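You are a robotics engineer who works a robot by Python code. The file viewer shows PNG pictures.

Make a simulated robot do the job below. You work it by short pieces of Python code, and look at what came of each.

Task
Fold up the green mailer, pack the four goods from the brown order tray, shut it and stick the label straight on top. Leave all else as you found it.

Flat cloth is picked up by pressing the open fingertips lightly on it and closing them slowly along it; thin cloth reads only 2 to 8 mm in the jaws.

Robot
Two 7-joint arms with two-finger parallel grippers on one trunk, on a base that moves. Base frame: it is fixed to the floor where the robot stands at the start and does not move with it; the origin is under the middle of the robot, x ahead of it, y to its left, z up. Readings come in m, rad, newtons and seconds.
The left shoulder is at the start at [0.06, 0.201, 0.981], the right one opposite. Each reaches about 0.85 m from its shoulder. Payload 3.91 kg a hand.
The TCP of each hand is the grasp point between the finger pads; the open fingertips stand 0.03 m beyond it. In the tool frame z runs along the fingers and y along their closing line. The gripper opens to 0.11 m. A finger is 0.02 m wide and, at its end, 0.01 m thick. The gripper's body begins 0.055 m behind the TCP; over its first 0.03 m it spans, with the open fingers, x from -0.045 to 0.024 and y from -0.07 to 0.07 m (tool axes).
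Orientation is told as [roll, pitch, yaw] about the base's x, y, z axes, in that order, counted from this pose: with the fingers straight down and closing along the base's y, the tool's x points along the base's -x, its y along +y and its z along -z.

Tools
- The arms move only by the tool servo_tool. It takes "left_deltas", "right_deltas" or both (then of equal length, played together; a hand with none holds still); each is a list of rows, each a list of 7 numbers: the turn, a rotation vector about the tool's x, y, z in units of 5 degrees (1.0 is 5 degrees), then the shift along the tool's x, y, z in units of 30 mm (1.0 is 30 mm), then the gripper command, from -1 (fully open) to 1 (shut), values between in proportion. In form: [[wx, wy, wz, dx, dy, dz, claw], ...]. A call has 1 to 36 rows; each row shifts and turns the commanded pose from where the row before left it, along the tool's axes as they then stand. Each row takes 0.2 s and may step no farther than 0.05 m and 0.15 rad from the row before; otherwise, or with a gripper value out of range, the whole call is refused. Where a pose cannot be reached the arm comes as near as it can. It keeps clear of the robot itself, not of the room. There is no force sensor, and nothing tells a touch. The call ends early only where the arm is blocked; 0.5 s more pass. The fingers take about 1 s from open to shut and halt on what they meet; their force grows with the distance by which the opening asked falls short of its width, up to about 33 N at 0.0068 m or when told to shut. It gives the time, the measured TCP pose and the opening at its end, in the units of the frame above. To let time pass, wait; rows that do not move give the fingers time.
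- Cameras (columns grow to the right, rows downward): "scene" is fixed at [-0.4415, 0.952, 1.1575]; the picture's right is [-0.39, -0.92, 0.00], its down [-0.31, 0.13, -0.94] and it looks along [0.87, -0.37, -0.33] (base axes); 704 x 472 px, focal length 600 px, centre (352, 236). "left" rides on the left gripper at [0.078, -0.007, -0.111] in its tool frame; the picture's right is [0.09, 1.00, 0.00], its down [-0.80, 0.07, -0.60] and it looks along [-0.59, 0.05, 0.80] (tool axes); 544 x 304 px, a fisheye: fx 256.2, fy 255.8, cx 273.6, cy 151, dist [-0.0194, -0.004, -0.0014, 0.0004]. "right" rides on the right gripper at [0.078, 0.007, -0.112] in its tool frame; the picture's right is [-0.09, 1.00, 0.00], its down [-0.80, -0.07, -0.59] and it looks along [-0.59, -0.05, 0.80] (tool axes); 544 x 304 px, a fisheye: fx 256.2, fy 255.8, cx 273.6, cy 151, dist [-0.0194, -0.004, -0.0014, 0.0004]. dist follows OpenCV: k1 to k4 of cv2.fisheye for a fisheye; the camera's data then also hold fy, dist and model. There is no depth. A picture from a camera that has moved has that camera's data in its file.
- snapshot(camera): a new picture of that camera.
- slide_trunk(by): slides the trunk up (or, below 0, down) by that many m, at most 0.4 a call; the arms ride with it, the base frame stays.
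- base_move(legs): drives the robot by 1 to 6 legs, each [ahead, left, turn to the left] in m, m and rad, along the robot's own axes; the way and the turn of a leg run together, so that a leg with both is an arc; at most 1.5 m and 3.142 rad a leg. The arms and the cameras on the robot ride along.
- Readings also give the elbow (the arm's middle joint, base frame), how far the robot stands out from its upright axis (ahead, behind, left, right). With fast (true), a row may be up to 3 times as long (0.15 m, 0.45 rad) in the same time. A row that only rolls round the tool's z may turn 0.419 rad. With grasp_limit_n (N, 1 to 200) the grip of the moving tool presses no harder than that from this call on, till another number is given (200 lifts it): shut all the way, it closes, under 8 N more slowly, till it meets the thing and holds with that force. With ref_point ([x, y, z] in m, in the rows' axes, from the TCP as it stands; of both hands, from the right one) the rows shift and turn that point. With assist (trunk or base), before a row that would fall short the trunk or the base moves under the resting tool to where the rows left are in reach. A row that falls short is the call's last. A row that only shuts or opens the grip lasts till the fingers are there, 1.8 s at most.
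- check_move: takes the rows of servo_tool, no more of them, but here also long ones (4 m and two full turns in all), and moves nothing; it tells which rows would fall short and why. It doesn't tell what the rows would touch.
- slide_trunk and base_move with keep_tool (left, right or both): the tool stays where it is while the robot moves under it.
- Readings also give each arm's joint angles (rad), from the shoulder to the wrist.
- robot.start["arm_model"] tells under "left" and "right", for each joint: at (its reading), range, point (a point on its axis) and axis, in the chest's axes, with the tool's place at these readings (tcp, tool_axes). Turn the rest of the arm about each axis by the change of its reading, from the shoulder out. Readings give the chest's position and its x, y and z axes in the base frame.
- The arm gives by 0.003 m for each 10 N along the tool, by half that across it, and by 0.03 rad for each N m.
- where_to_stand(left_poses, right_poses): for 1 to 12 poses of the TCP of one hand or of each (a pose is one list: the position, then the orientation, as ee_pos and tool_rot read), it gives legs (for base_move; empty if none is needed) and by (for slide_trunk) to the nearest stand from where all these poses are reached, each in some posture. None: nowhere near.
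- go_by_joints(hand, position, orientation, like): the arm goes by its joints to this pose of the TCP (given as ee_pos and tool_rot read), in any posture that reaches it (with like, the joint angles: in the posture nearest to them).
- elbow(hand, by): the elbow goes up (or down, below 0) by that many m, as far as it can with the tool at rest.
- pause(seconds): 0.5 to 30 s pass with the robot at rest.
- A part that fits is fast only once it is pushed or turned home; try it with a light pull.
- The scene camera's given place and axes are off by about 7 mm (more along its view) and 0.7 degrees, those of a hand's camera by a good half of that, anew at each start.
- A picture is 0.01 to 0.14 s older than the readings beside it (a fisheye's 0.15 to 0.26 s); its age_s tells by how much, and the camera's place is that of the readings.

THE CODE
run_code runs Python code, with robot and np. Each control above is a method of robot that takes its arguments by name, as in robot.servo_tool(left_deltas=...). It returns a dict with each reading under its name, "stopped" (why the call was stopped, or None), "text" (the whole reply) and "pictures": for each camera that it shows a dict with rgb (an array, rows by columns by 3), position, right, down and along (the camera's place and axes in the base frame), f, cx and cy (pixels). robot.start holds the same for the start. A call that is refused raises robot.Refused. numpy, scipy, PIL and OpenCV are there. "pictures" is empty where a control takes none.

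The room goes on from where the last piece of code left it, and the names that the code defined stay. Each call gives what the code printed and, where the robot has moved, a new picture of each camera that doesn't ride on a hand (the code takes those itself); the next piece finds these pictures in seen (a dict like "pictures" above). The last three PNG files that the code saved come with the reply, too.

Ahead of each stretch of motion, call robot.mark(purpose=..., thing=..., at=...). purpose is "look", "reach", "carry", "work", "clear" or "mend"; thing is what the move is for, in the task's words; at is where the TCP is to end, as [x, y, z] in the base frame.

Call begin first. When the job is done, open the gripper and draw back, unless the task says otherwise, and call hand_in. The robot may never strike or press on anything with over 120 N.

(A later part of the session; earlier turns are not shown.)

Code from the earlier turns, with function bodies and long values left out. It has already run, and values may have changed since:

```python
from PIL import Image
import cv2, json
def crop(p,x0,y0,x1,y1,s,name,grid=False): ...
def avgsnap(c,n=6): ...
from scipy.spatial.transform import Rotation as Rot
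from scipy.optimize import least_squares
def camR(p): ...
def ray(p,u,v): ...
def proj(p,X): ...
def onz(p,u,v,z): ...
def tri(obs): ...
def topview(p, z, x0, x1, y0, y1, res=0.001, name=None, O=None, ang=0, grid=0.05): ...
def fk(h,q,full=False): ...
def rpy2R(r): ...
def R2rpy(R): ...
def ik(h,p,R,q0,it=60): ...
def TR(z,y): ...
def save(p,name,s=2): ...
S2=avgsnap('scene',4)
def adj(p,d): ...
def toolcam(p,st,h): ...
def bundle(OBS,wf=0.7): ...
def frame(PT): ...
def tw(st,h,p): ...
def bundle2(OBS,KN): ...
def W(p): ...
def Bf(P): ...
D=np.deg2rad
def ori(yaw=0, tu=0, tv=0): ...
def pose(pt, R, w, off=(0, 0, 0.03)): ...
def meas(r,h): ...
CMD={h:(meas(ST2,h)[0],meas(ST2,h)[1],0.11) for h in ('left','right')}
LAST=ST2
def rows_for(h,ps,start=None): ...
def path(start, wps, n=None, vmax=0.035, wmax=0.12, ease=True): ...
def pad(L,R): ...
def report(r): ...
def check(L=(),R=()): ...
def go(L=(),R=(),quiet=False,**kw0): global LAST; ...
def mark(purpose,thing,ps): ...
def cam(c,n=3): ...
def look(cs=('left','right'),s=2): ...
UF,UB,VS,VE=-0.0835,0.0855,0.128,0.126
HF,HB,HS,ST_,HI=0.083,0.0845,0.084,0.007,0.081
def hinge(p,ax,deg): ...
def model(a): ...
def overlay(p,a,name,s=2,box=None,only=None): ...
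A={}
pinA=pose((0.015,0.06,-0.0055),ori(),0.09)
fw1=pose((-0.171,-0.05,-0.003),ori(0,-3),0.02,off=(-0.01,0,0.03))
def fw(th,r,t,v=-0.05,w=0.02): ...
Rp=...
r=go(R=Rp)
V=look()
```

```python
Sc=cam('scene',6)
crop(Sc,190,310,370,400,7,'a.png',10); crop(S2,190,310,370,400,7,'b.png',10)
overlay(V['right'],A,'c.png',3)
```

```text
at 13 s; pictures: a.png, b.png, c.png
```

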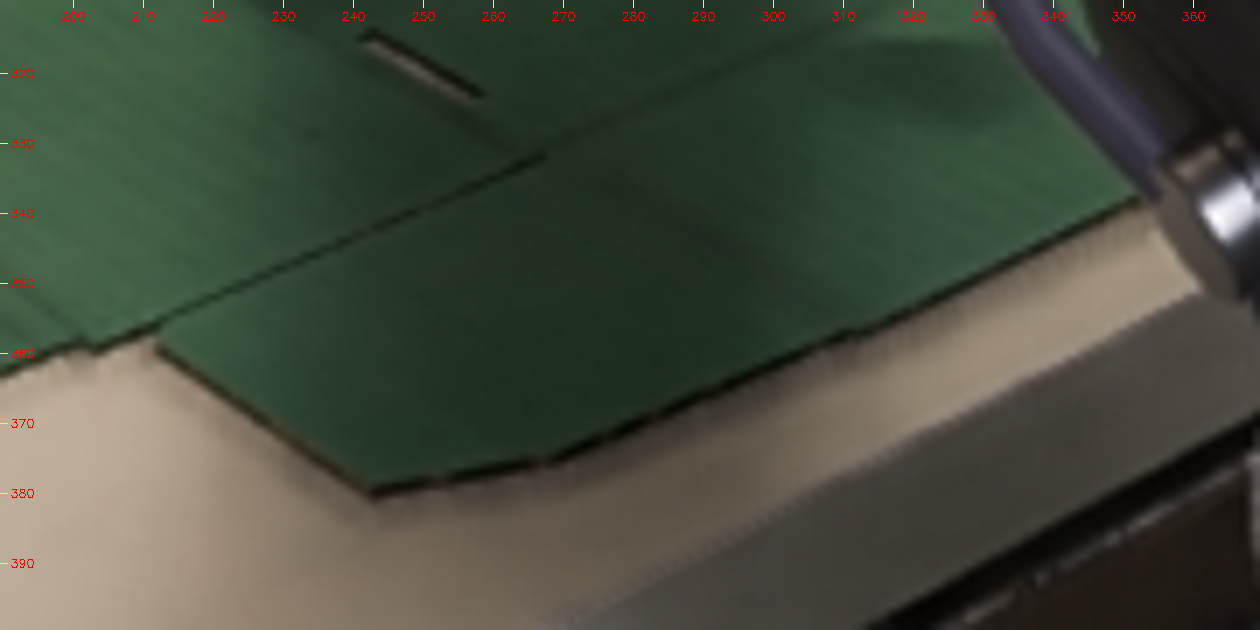

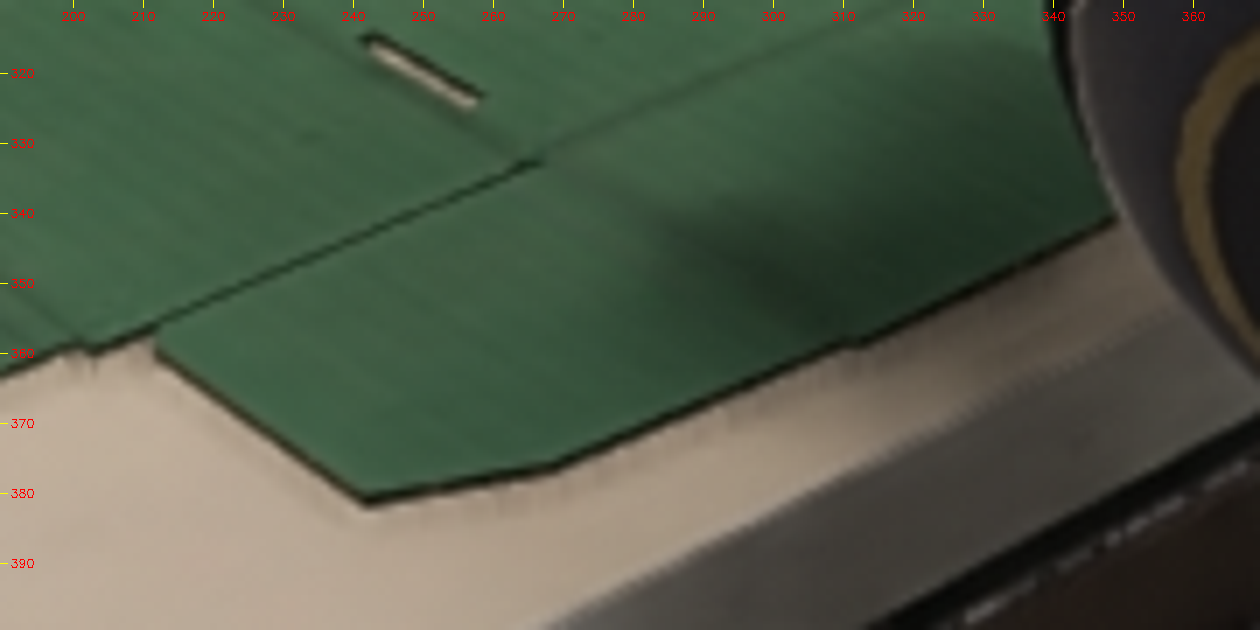

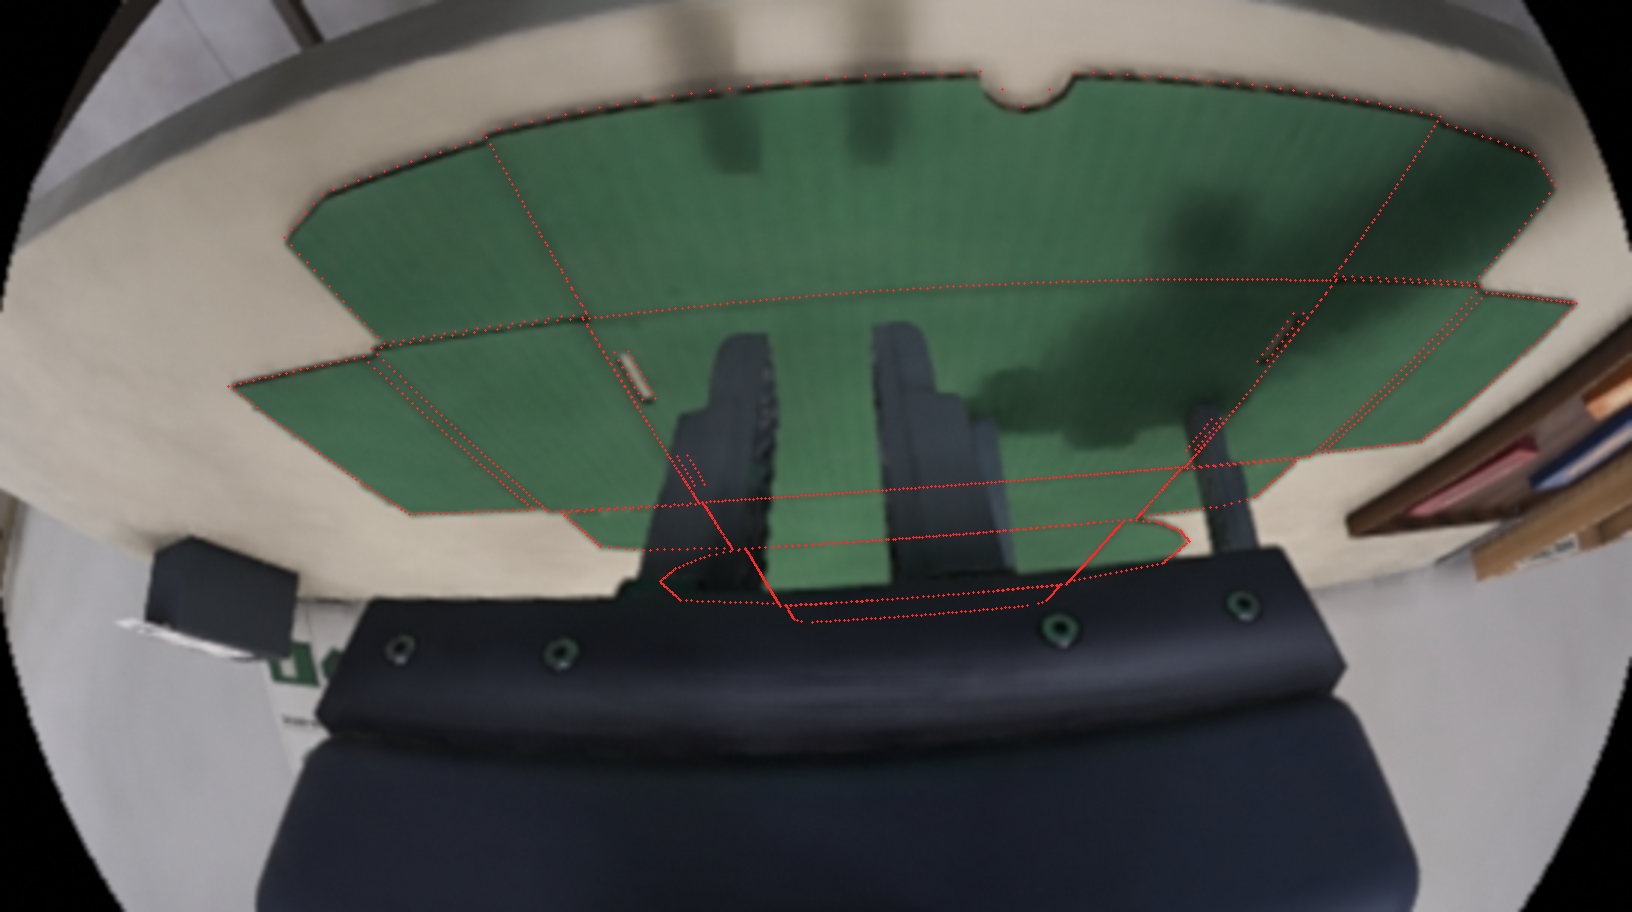

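```python
P0=lambda u,z,t=-3:pose((u,-0.05,z),ori(0,t),0.02,off=(-0.01,0,0.03))
Rp=path(CMD['right'],[P0(-0.168,0.025,6),P0(-0.171,0.003),P0(-0.170,-0.001)],vmax=0.025)
Rp+=[P0(-0.167,-0.001),P0(-0.1635,-0.001)]
mark('mend','green mailer front wall',Rp[-1])
r=go(R=Rp)
V=look(); overlay(V['right'],A,'b.png',5,(180,60,380,220))
```

```text
left  tip [0.0157 0.0566 0.0034] err_mm [ 0.6 -3.4  8.9] rot_deg [ 0.  -0.2  0.1] w 0.0898 q [-0.23  0.76  0.18  1.71 -0.59  0.91  0.78]
right tip [-0.1759 -0.0508  0.0004] err_mm [-2.5 -0.8  0.9] rot_deg [ 0.1 -0.   0.3] w 0.0199 q [-0.31  0.57  0.39  2.27 -0.69  0.74  1.3 ]
t 14.4 stopped None chest z 0.9816
TEXT: ["right joints allow a turn about the tool's z of: [3.316, -4.887]"]
at 14 s; pictures: scene, left.png, right.png, b.png
```

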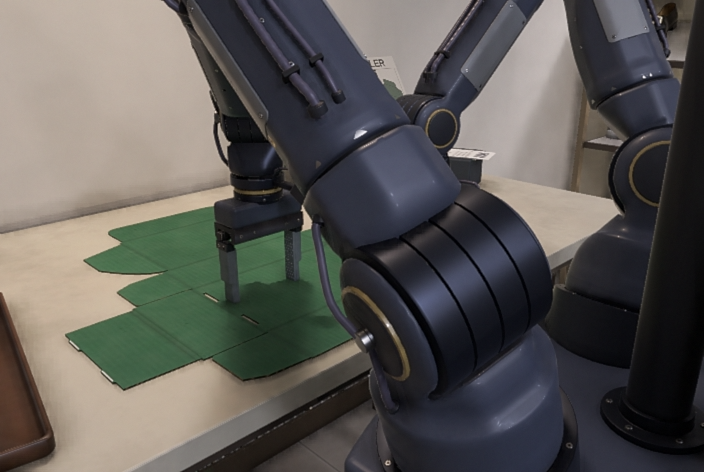

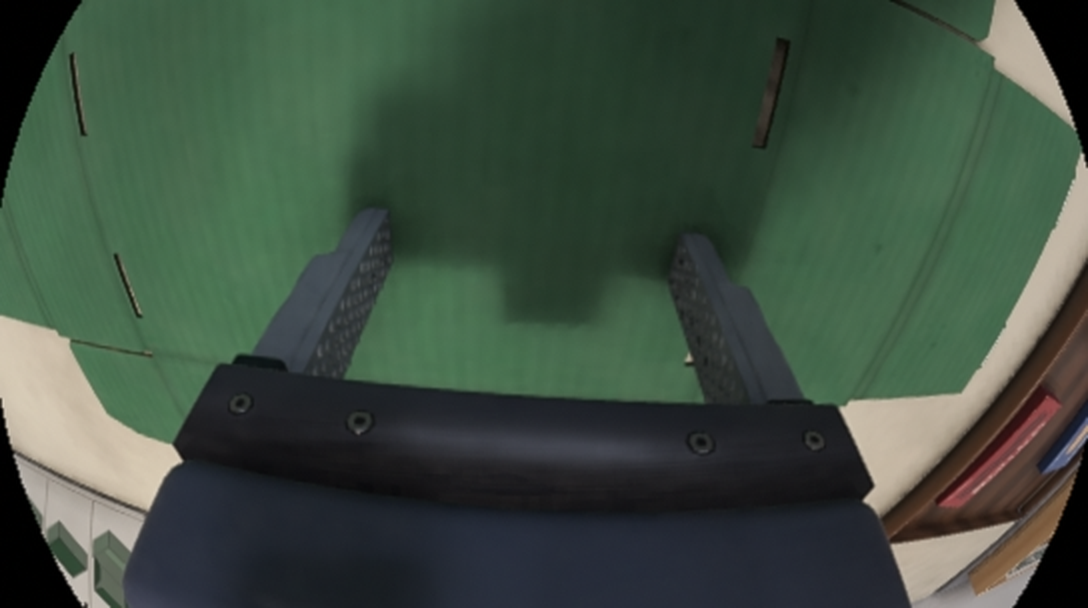

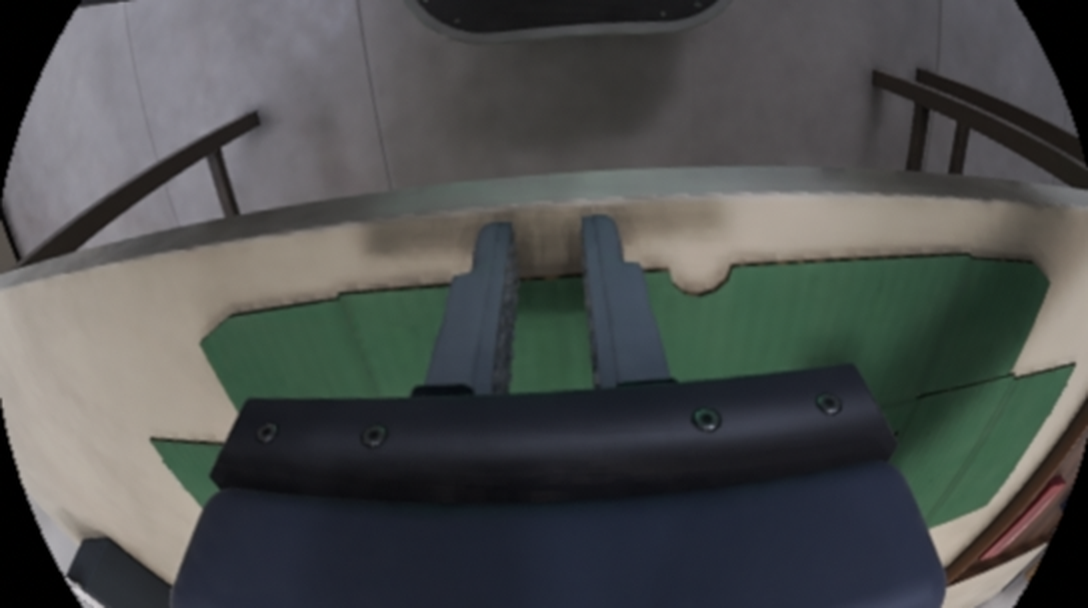

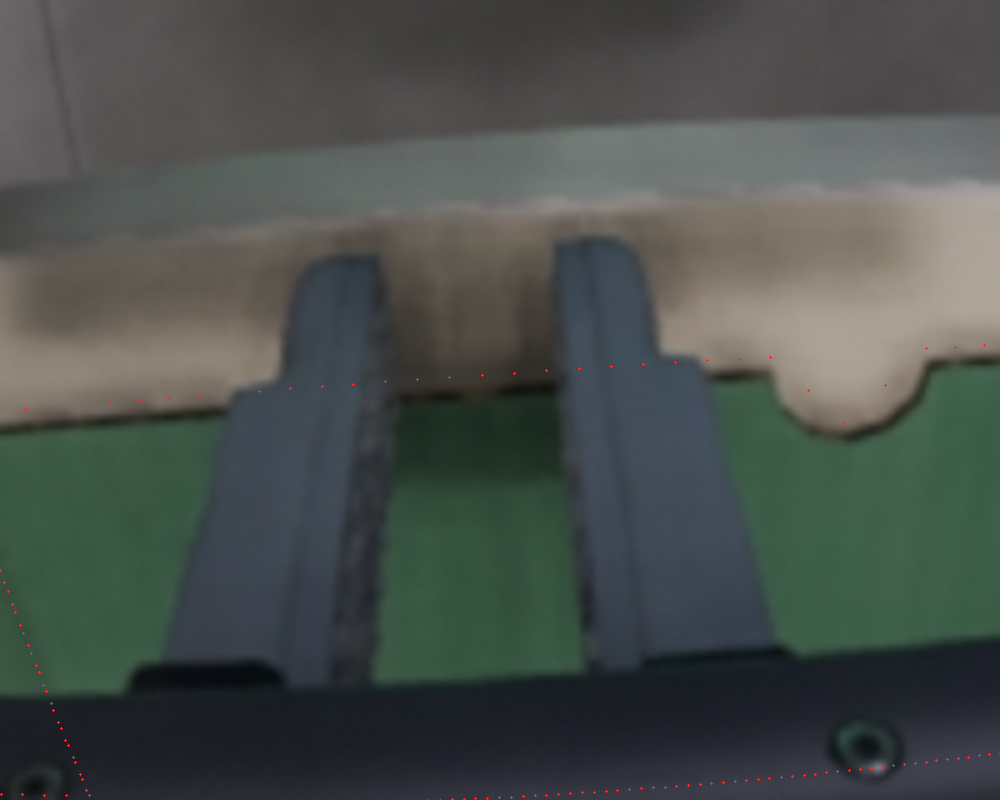

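```python
Rp=[fw(*a) for a in [(2,.080,-3),(6,.080,-3),(11,.080,-3),(16,.080,-3),(20,.080,-3)]]
mark('work','green mailer front wall',Rp[-1])
r=go(R=Rp)
V=look(); overlay(V['right'],dict(f=20),'b.png',3)
```

```text
left  tip [0.0161 0.0565 0.0034] err_mm [ 1.  -3.5  8.9] rot_deg [ 0.  -0.2  0.2] w 0.0898 q [-0.23  0.76  0.18  1.71 -0.59  0.91  0.78]
right tip [-0.1693 -0.0506  0.0267] err_mm [-0.7 -0.6 -1.1] rot_deg [ 0.1 -0.2  0.2] w 0.0199 q [-0.26  0.5   0.47  2.23 -0.62  0.84  1.24]
t 15.7 stopped None chest z 0.9812
TEXT: ["right joints allow a turn about the tool's z of: [2.967, -4.887]"]
at 16 s; pictures: scene, left.png, right.png, b.png
```

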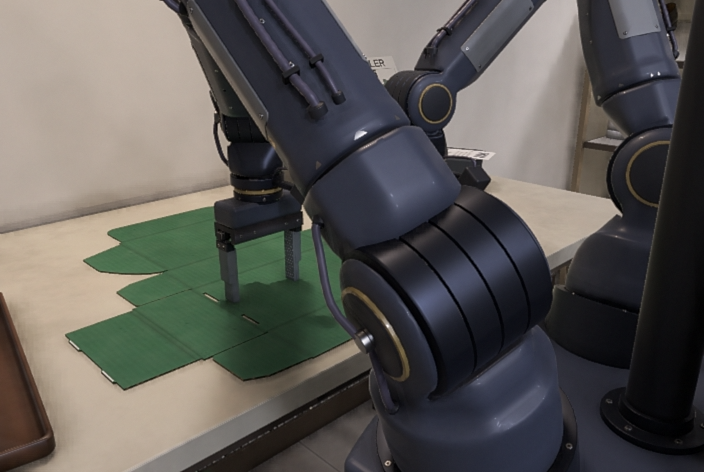

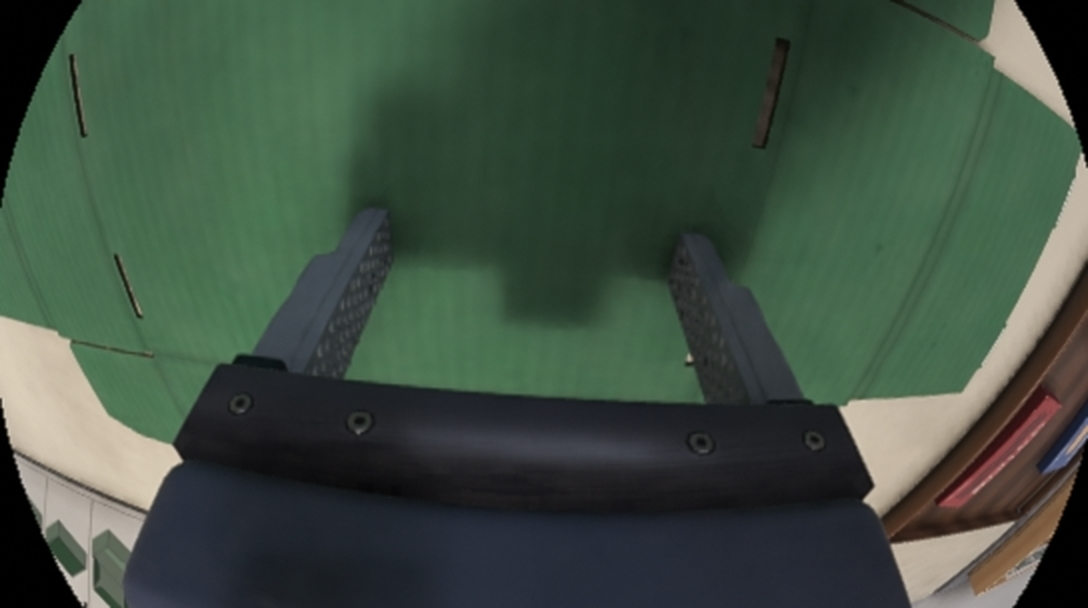

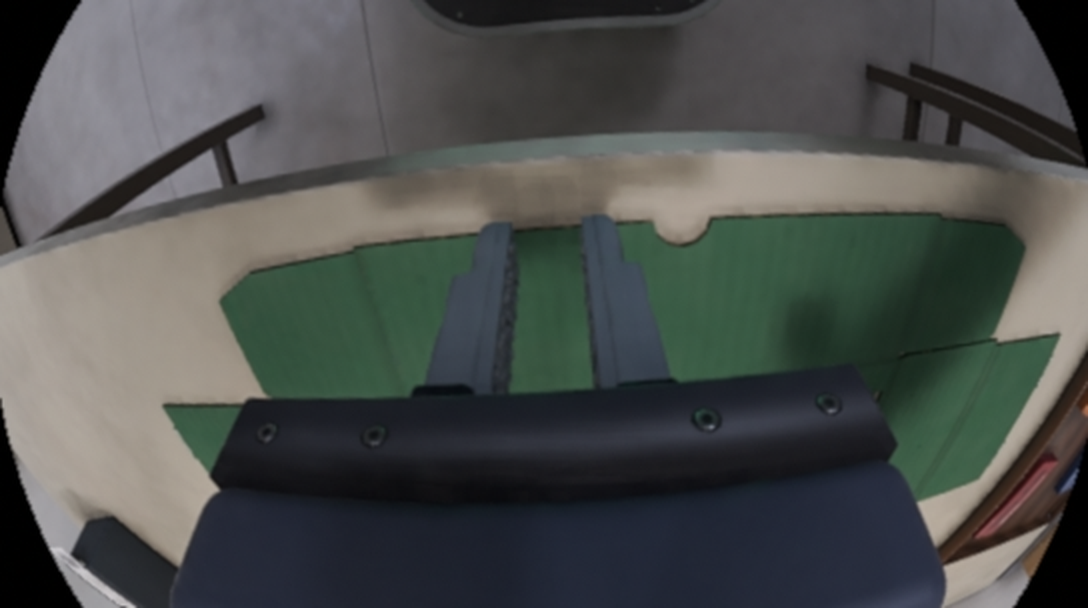

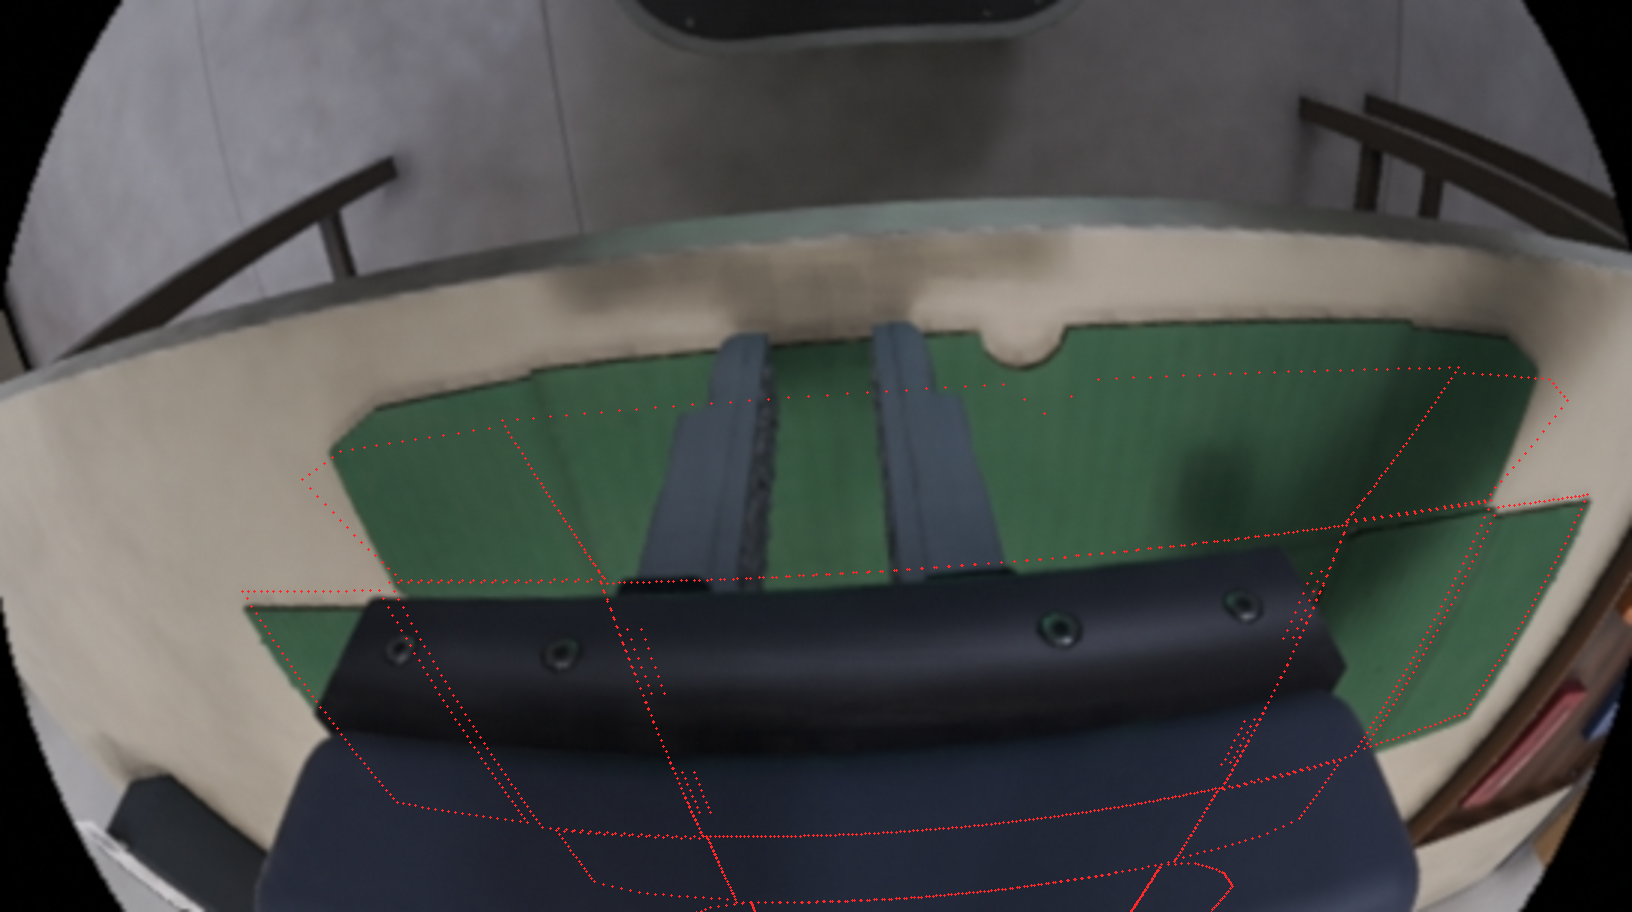

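```python
def fit(a0,keys,obs,verbose=True):
    # obs: (cam, panel, vertex index, u, v)
    def res(x):
        a=dict(a0); a.update(zip(keys,x)); M=model(a)
        return np.concatenate([proj(p,M[n][i])[0]-(u,v) for p,n,i,u,v in obs])
    x0=np.array([a0.get(k,0.) for k in keys],float)
    s=least_squares(res,x0,x_scale=[0.001 if k in('du','dv','dz') else 1 for k in keys])
    a=dict(a0); a.update(zip(keys,s.x))
    if verbose: print({k:round(float(a[k]),4) for k in keys},'res',s.fun.round(1))
    return a
p=V['right']
a=fit(dict(dz=0.0015),['du','dv','yaw','f'],[(p,'iR',1,81.2,201.8),(p,'iL',1,529.5,166.5),(p,'efR',2,109.8,150.2),(p,'efL',2,511.8,121.8),(p,'f',1,176.8,123.2),(p,'f',5,469.8,106.5)])
overlay(V['left'],a,'a.png',3)
Sc=cam('scene',6); overlay(Sc,a,'b.png',4,(50,190,380,400))
crop(Sc,190,310,370,400,7,'c.png',10)
print(LAST['text'])
```

```text
{'du': 0.0038, 'dv': 0.0004, 'yaw': 0.5407, 'f': 1.593} res [ 0.9 -0.5 -0.5 -0.9  0.3 -0.8 -0.1  0.3 -0.4  0.5 -0.1  0.2]
time: 15.7
left_ee_pos: [0.2926, 0.7606, 0.8334]
left_tool_rot: [0.0, -0.003, 0.364]
left_width: 0.0898
left_joint angles: [-0.229, 0.756, 0.185, 1.71, -0.588, 0.908, 0.784]
left_elbow: [0.0687, 0.8602, 1.2282]
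right_ee_pos: [0.1583, 0.5956, 0.8567]
right_tool_rot: [0.002, 0.049, 0.364]
right_width: 0.0199
right_joint angles: [-0.265, 0.503, 0.466, 2.229, -0.62, 0.841, 1.236]
right_elbow: [0.1824, 0.3699, 1.2738]
right joints allow a turn about the tool's z of: [2.967, -4.887]
trunk travel left (down, up): [-0.425, 0.165]
robot x, y, heading: [-0.1144, 0.536, 0.376]
stands out: [0.516, 0.287, 0.304, 0.341]
chest position: [-0.1141, 0.5367, 0.9812]
chest axes: [[0.9316, 0.3635, -0.0008], [-0.3635, 0.9316, 0.0], [0.0008, 0.0003, 1.0]]
at 16 s; pictures: a.png, b.png, c.png
```

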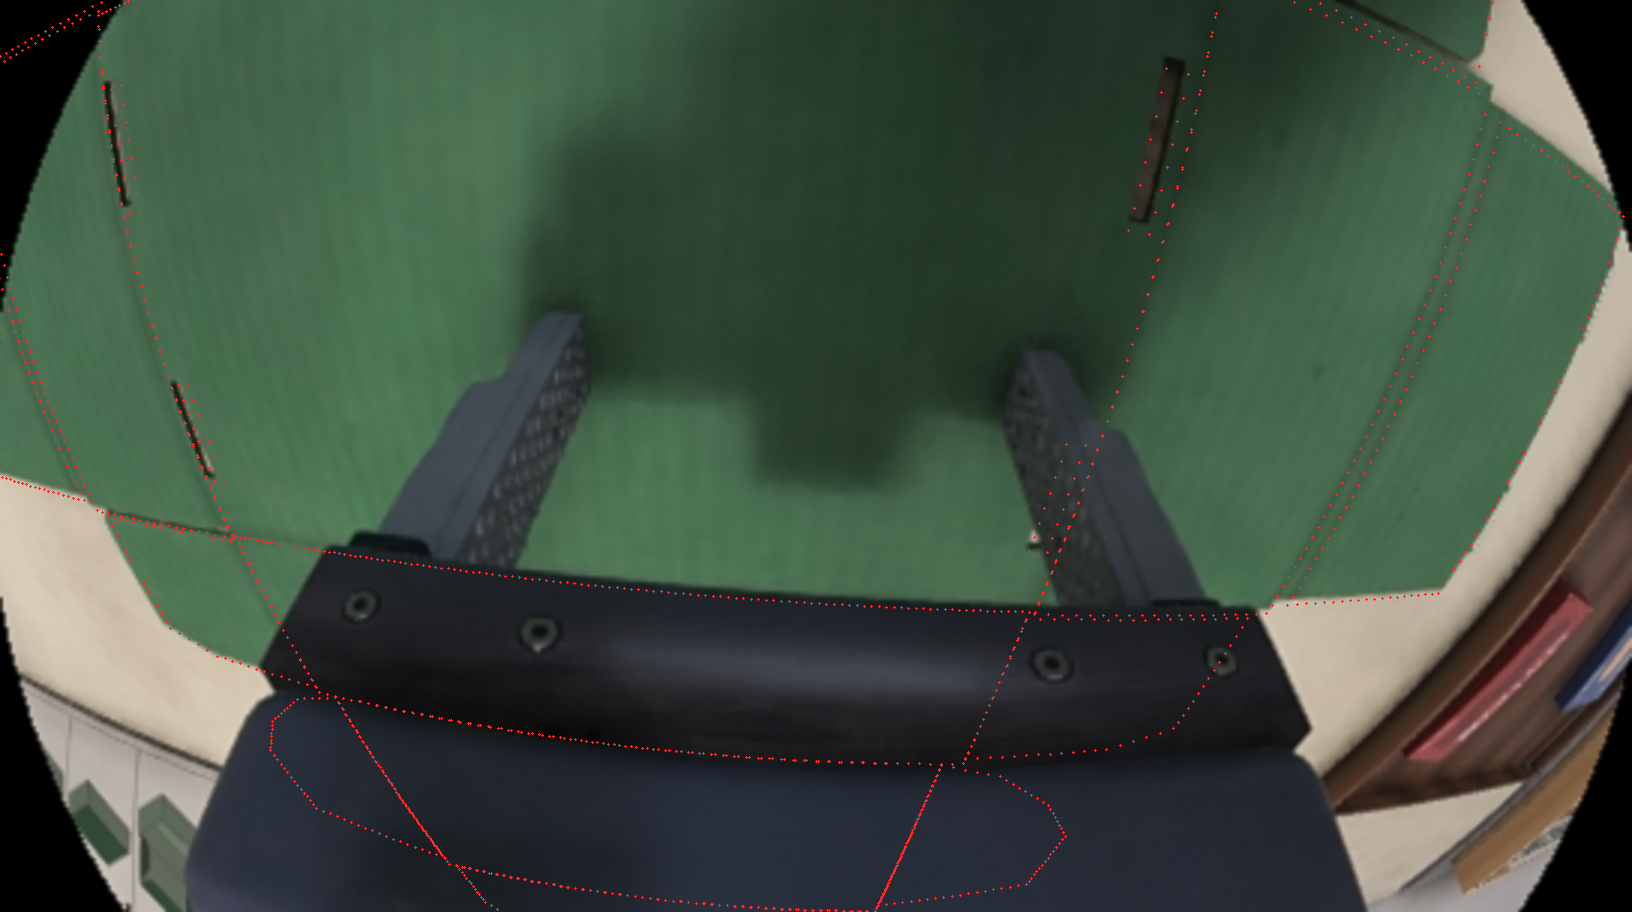

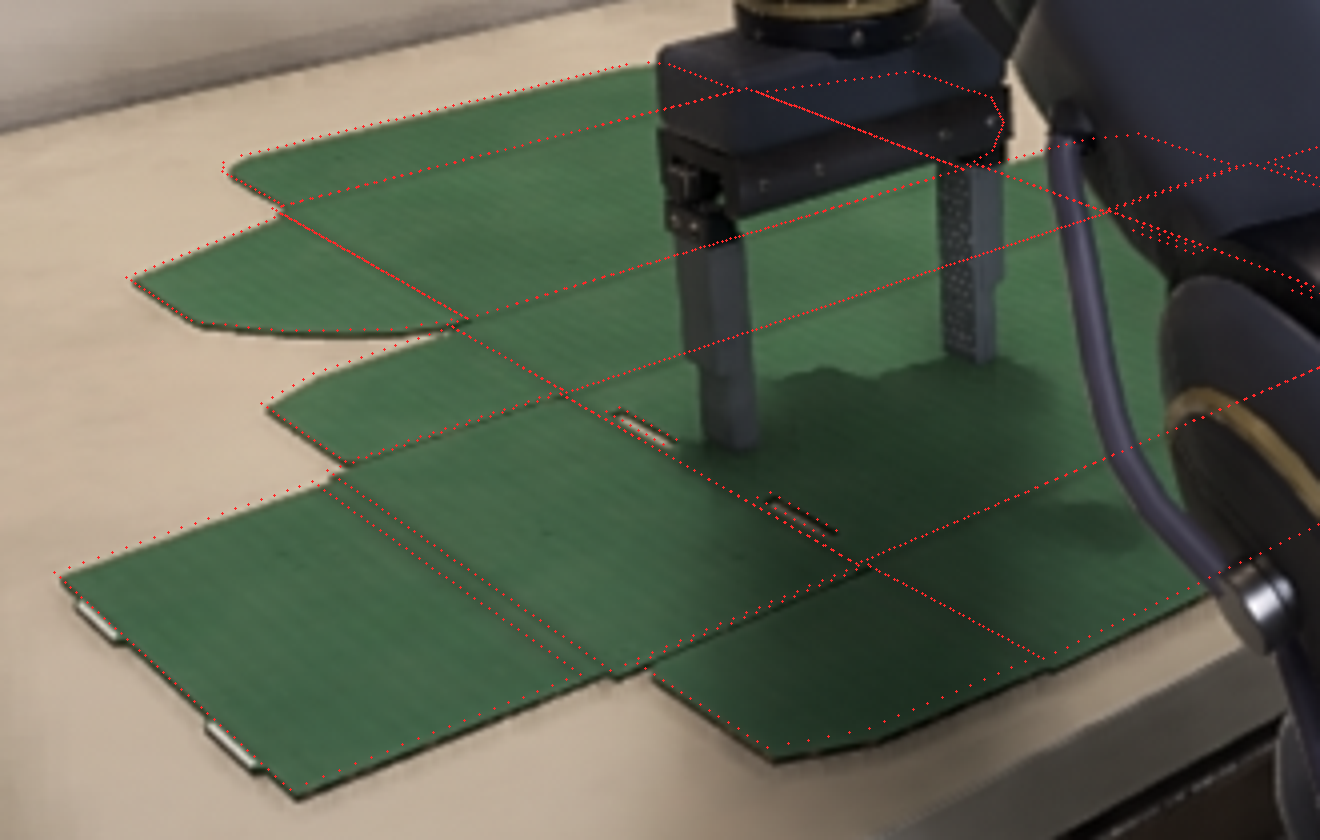

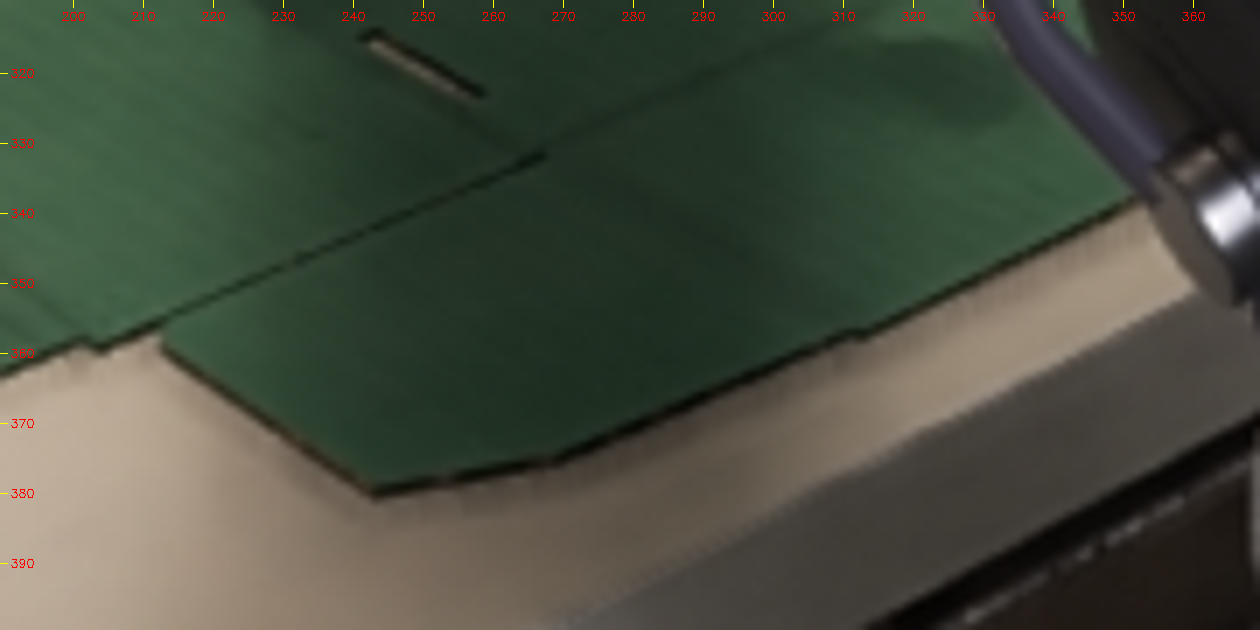

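```python
def PP(u,z,t=2,w=0.11,v=-0.05,yaw=90): return pose((u,v,z),ori(yaw,t),w,off=(0,w/2,0.03))
Rp=path(CMD['right'],[PP(-0.171,0.012),],wmax=0.14)+[PP(-0.170,0.003),PP(-0.169,-0.0008),PP(-0.166,-0.0008),PP(-0.163,-0.0008)]
print(min(p[0][2] for p in Rp)); check(R=Rp)
mark('mend','green mailer front wall',Rp[-1])
r=go(R=Rp)
V=look(('right',),3)
Sc=cam('scene',4); crop(Sc,190,310,370,400,7,'c.png',10)
```

```text
0.031101197129210428
18 rows: every row is in reach
left  tip [0.0162 0.0565 0.0034] err_mm [ 1.  -3.5  8.9] rot_deg [ 0.  -0.3  0.2] w 0.0898 q [-0.23  0.76  0.18  1.71 -0.59  0.91  0.78]
right tip [-0.1099 -0.0506  0.0037] err_mm [-1.7 -0.6  2.6] rot_deg [ 0.1  0.5 -0. ] w 0.1098 q [-0.01  0.7   0.67  2.13 -0.97  0.92 -0.17]
t 19.6 stopped None chest z 0.9813
TEXT: ["right joints allow a turn about the tool's z of: [5.061, -2.967]"]
at 20 s; pictures: scene, right.png, c.png
```

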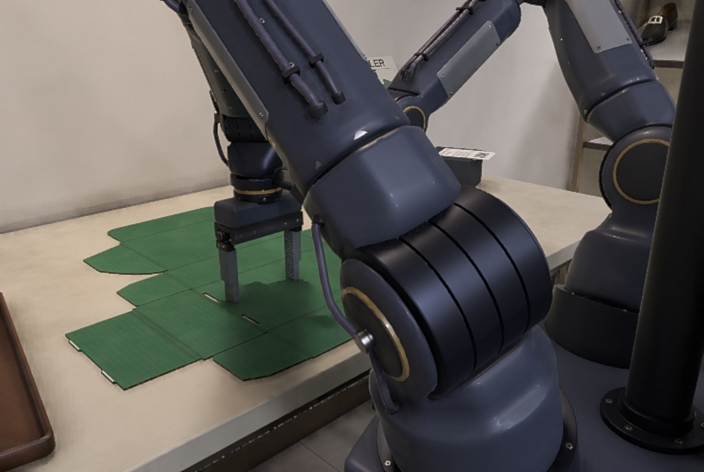

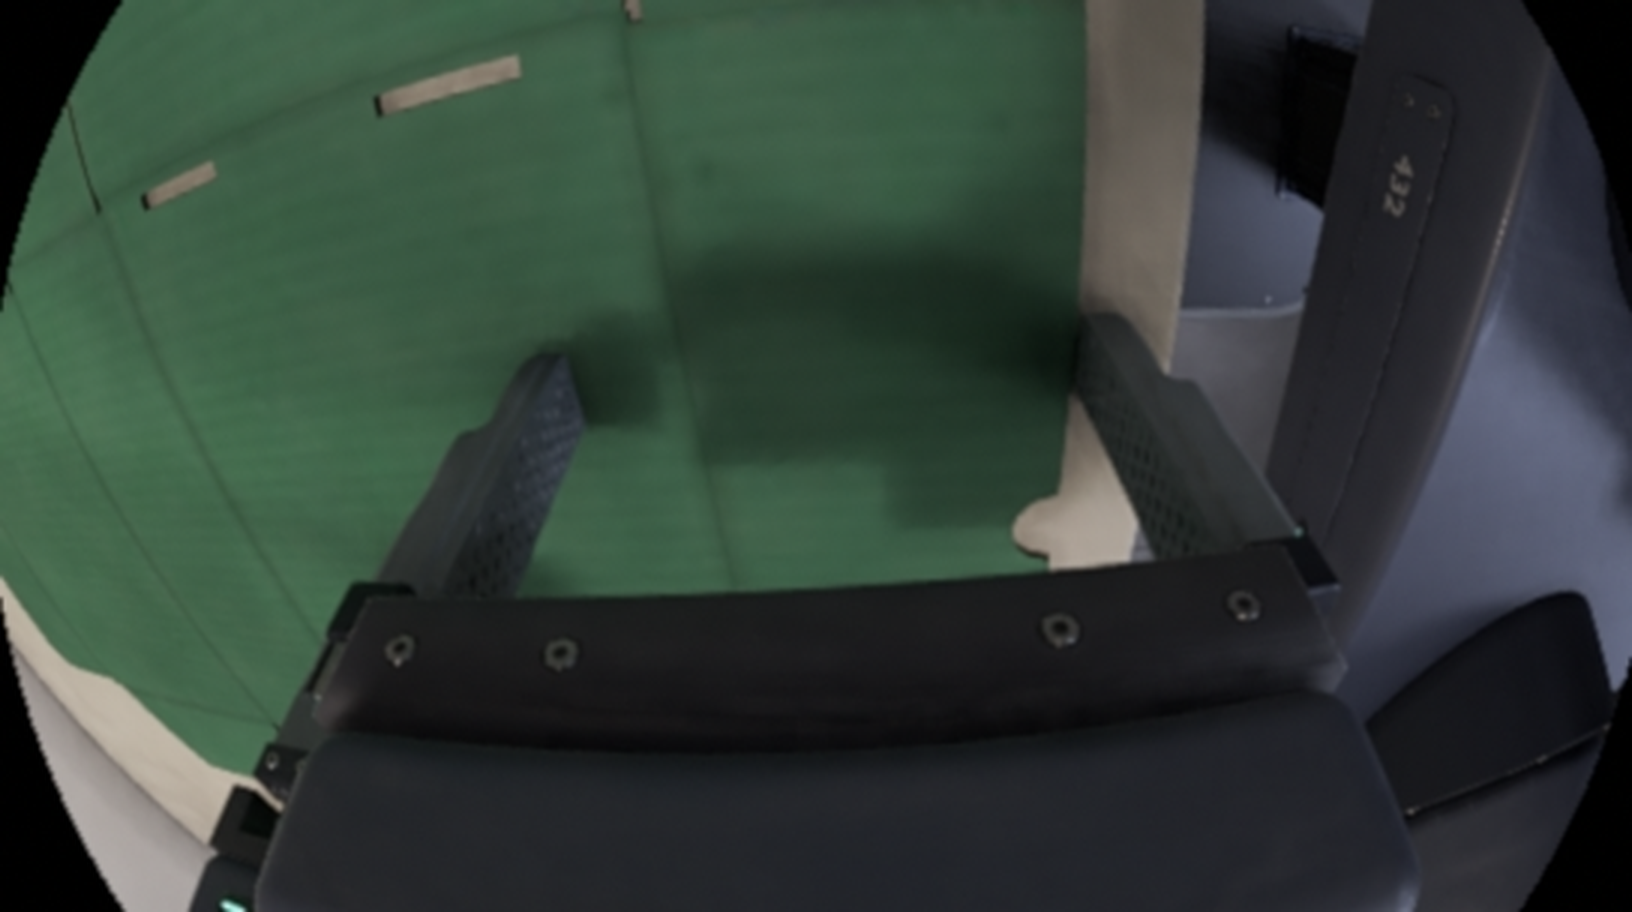

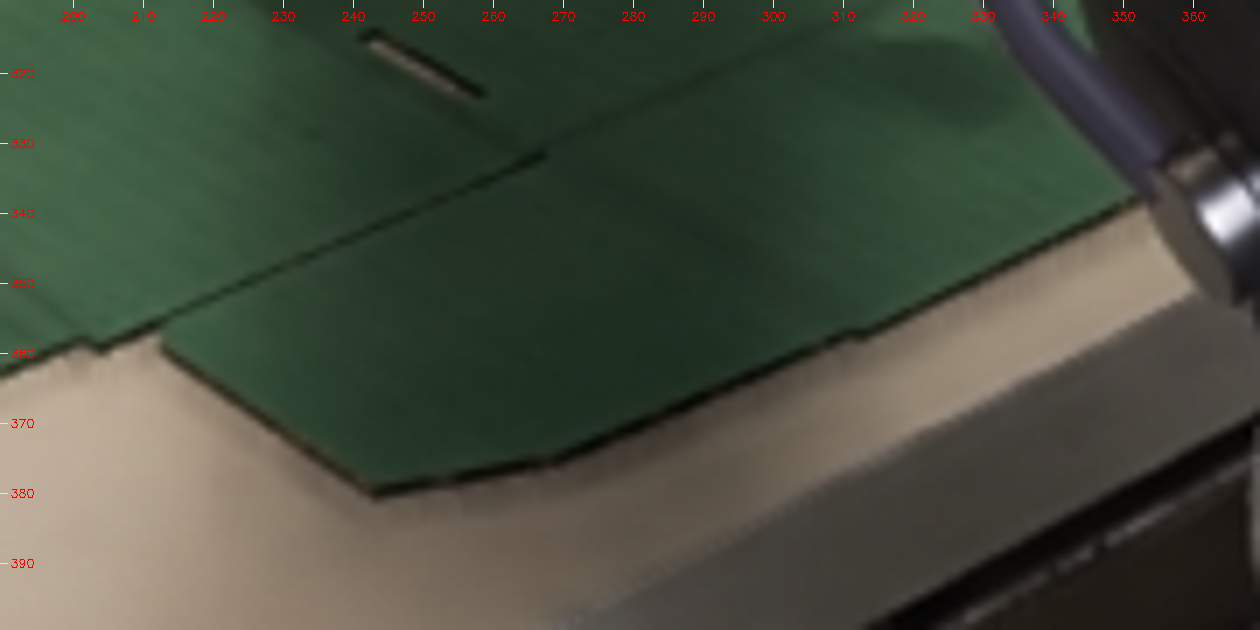

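```python
p=V['right']
crop(p,300,60,420,200,8,'a.png',10)
crop(p,20,0,240,110,6,'b.png',10)
overlay(p,dict(dz=0.0015,du=0.0015),'c.png',3)
print(LAST['text'])
```

```text
time: 19.6
left_ee_pos: [0.2926, 0.7606, 0.8334]
left_tool_rot: [0.0, -0.005, 0.364]
left_width: 0.0898
left_joint angles: [-0.229, 0.756, 0.185, 1.712, -0.588, 0.906, 0.785]
left_elbow: [0.0687, 0.8602, 1.2282]
right_ee_pos: [0.2117, 0.6157, 0.8337]
right_tool_rot: [-0.027, -0.001, 1.93]
right_width: 0.1098
right_joint angles: [-0.012, 0.696, 0.67, 2.135, -0.969, 0.916, -0.169]
right_elbow: [0.2475, 0.3715, 1.2279]
right joints allow a turn about the tool's z of: [5.061, -2.967]
trunk travel left (down, up): [-0.425, 0.165]
robot x, y, heading: [-0.1144, 0.536, 0.376]
stands out: [0.516, 0.287, 0.304, 0.362]
chest position: [-0.114, 0.5368, 0.9813]
chest axes: [[0.9316, 0.3635, -0.0009], [-0.3635, 0.9316, 0.0], [0.0009, 0.0003, 1.0]]
at 20 s; pictures: a.png, b.png, c.png
```

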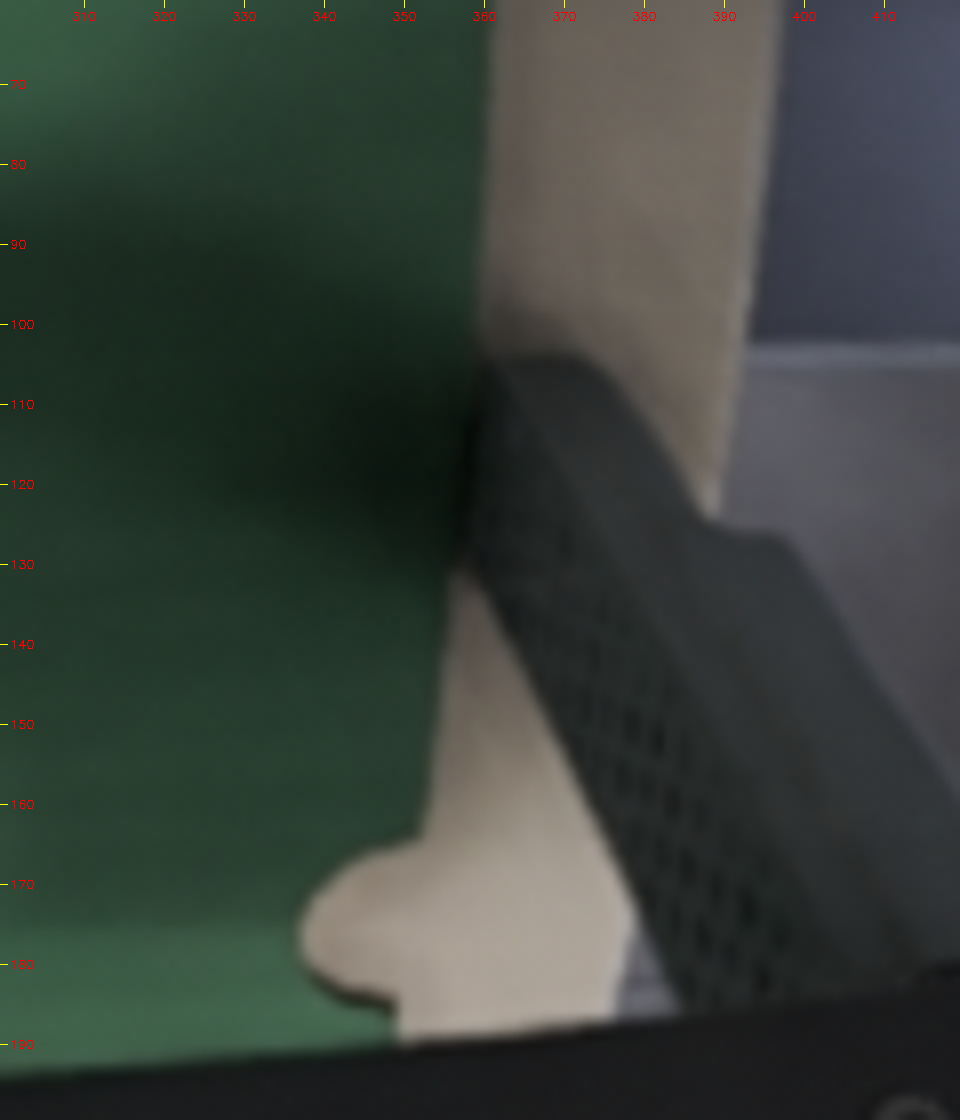

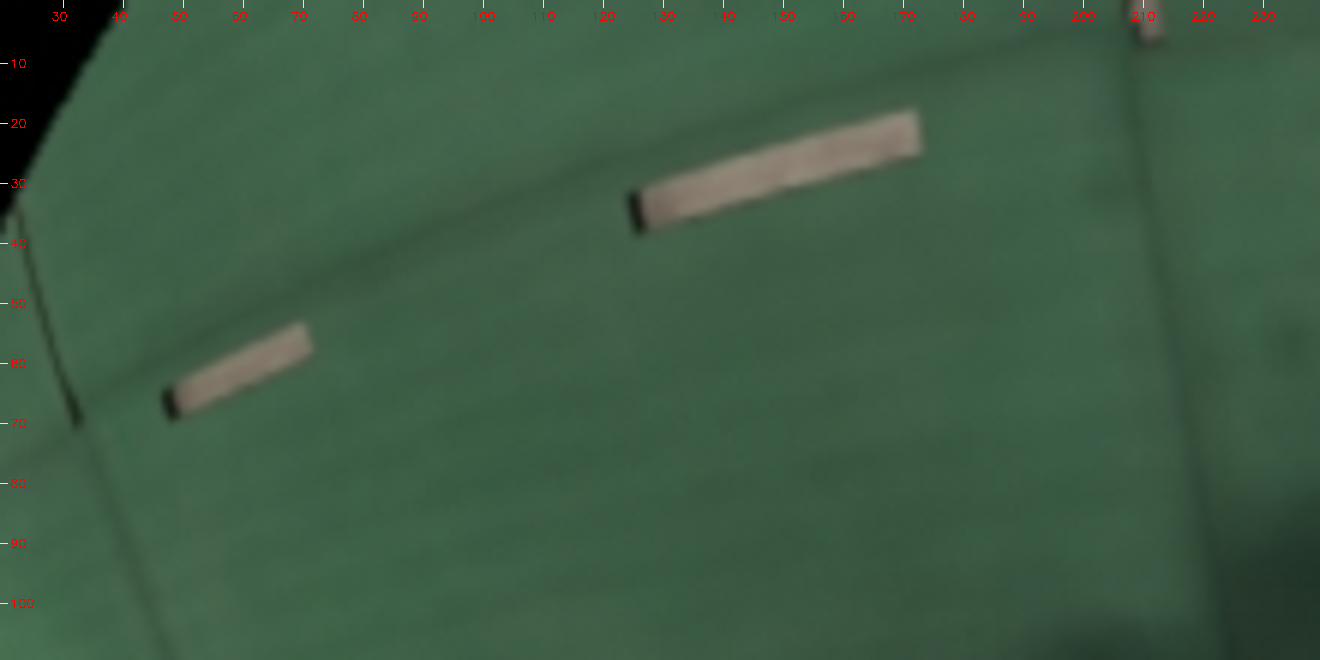

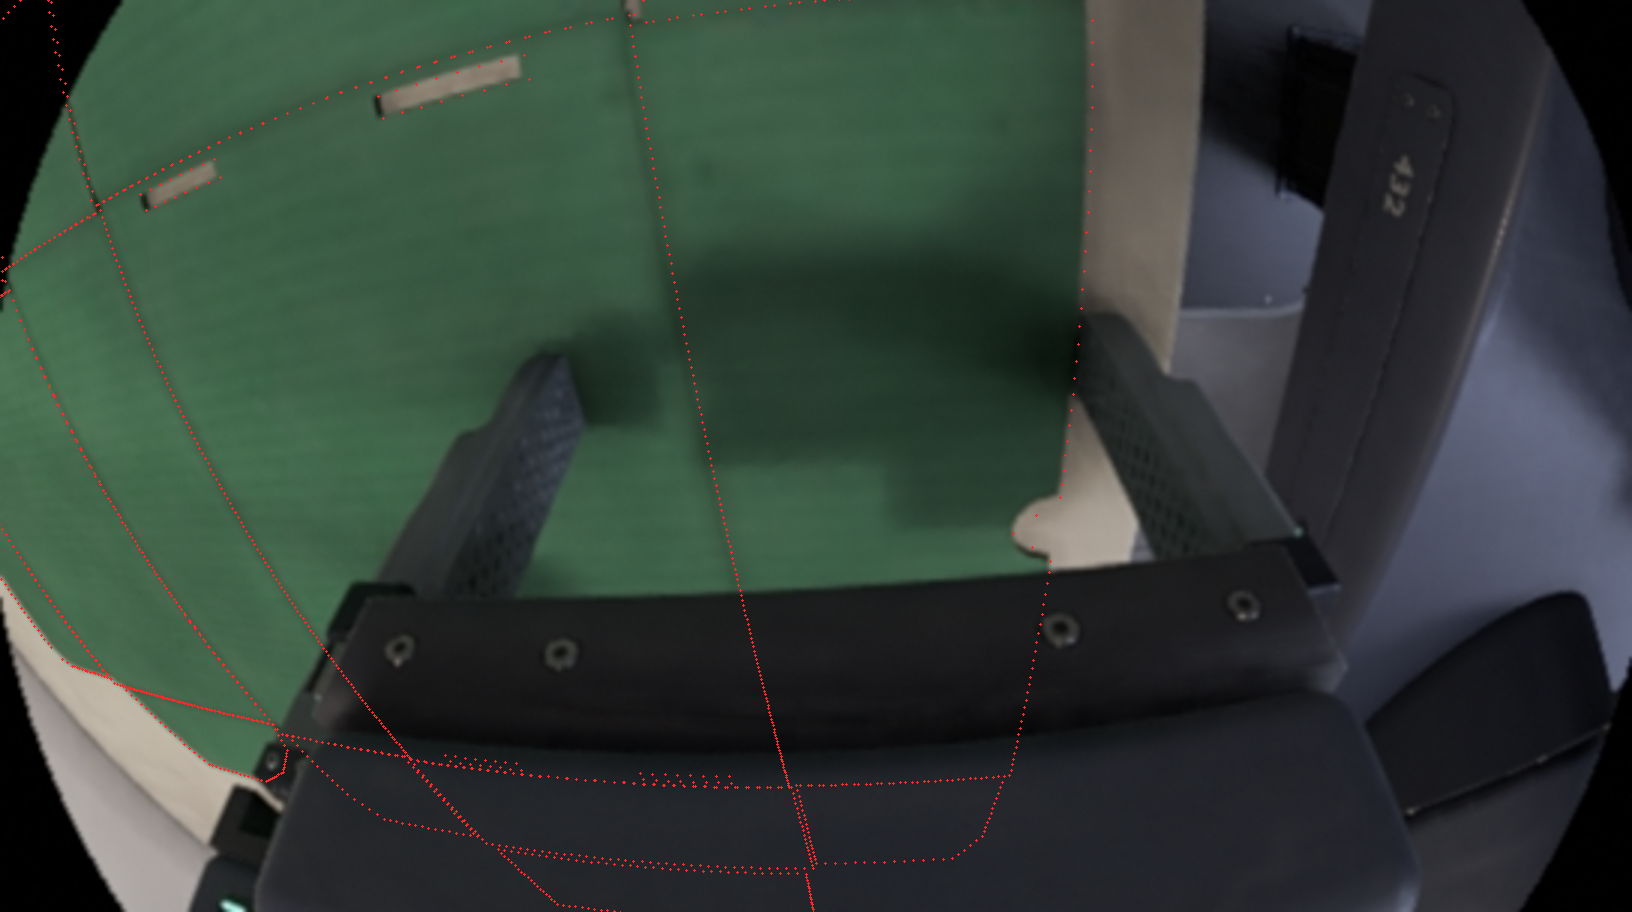

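```python
Rp=[PP(-0.161,-0.0008),PP(-0.161,0.002),PP(-0.161,0.006)]
mark('work','green mailer front wall',Rp[-1])
r=go(R=Rp)
V=look(('right',),3)
Sc=cam('scene',4); crop(Sc,190,310,370,400,7,'c.png',10); crop(V['right'],300,60,420,200,8,'a.png',10)
```

```text
left  tip [0.017  0.0576 0.0027] err_mm [ 1.9 -2.4  8.2] rot_deg [ 0.  -0.3  0.2] w 0.0898 q [-0.23  0.76  0.18  1.71 -0.59  0.91  0.78]
right tip [-0.1082 -0.0519  0.008 ] err_mm [-1.9 -1.8  0.1] rot_deg [-0.2  0.5  0.2] w 0.1098 q [-0.01  0.69  0.68  2.12 -0.95  0.94 -0.19]
t 20.6 stopped None chest z 0.9813
TEXT: ["right joints allow a turn about the tool's z of: [5.061, -2.967]"]
at 21 s; pictures: scene, right.png, c.png, a.png
```

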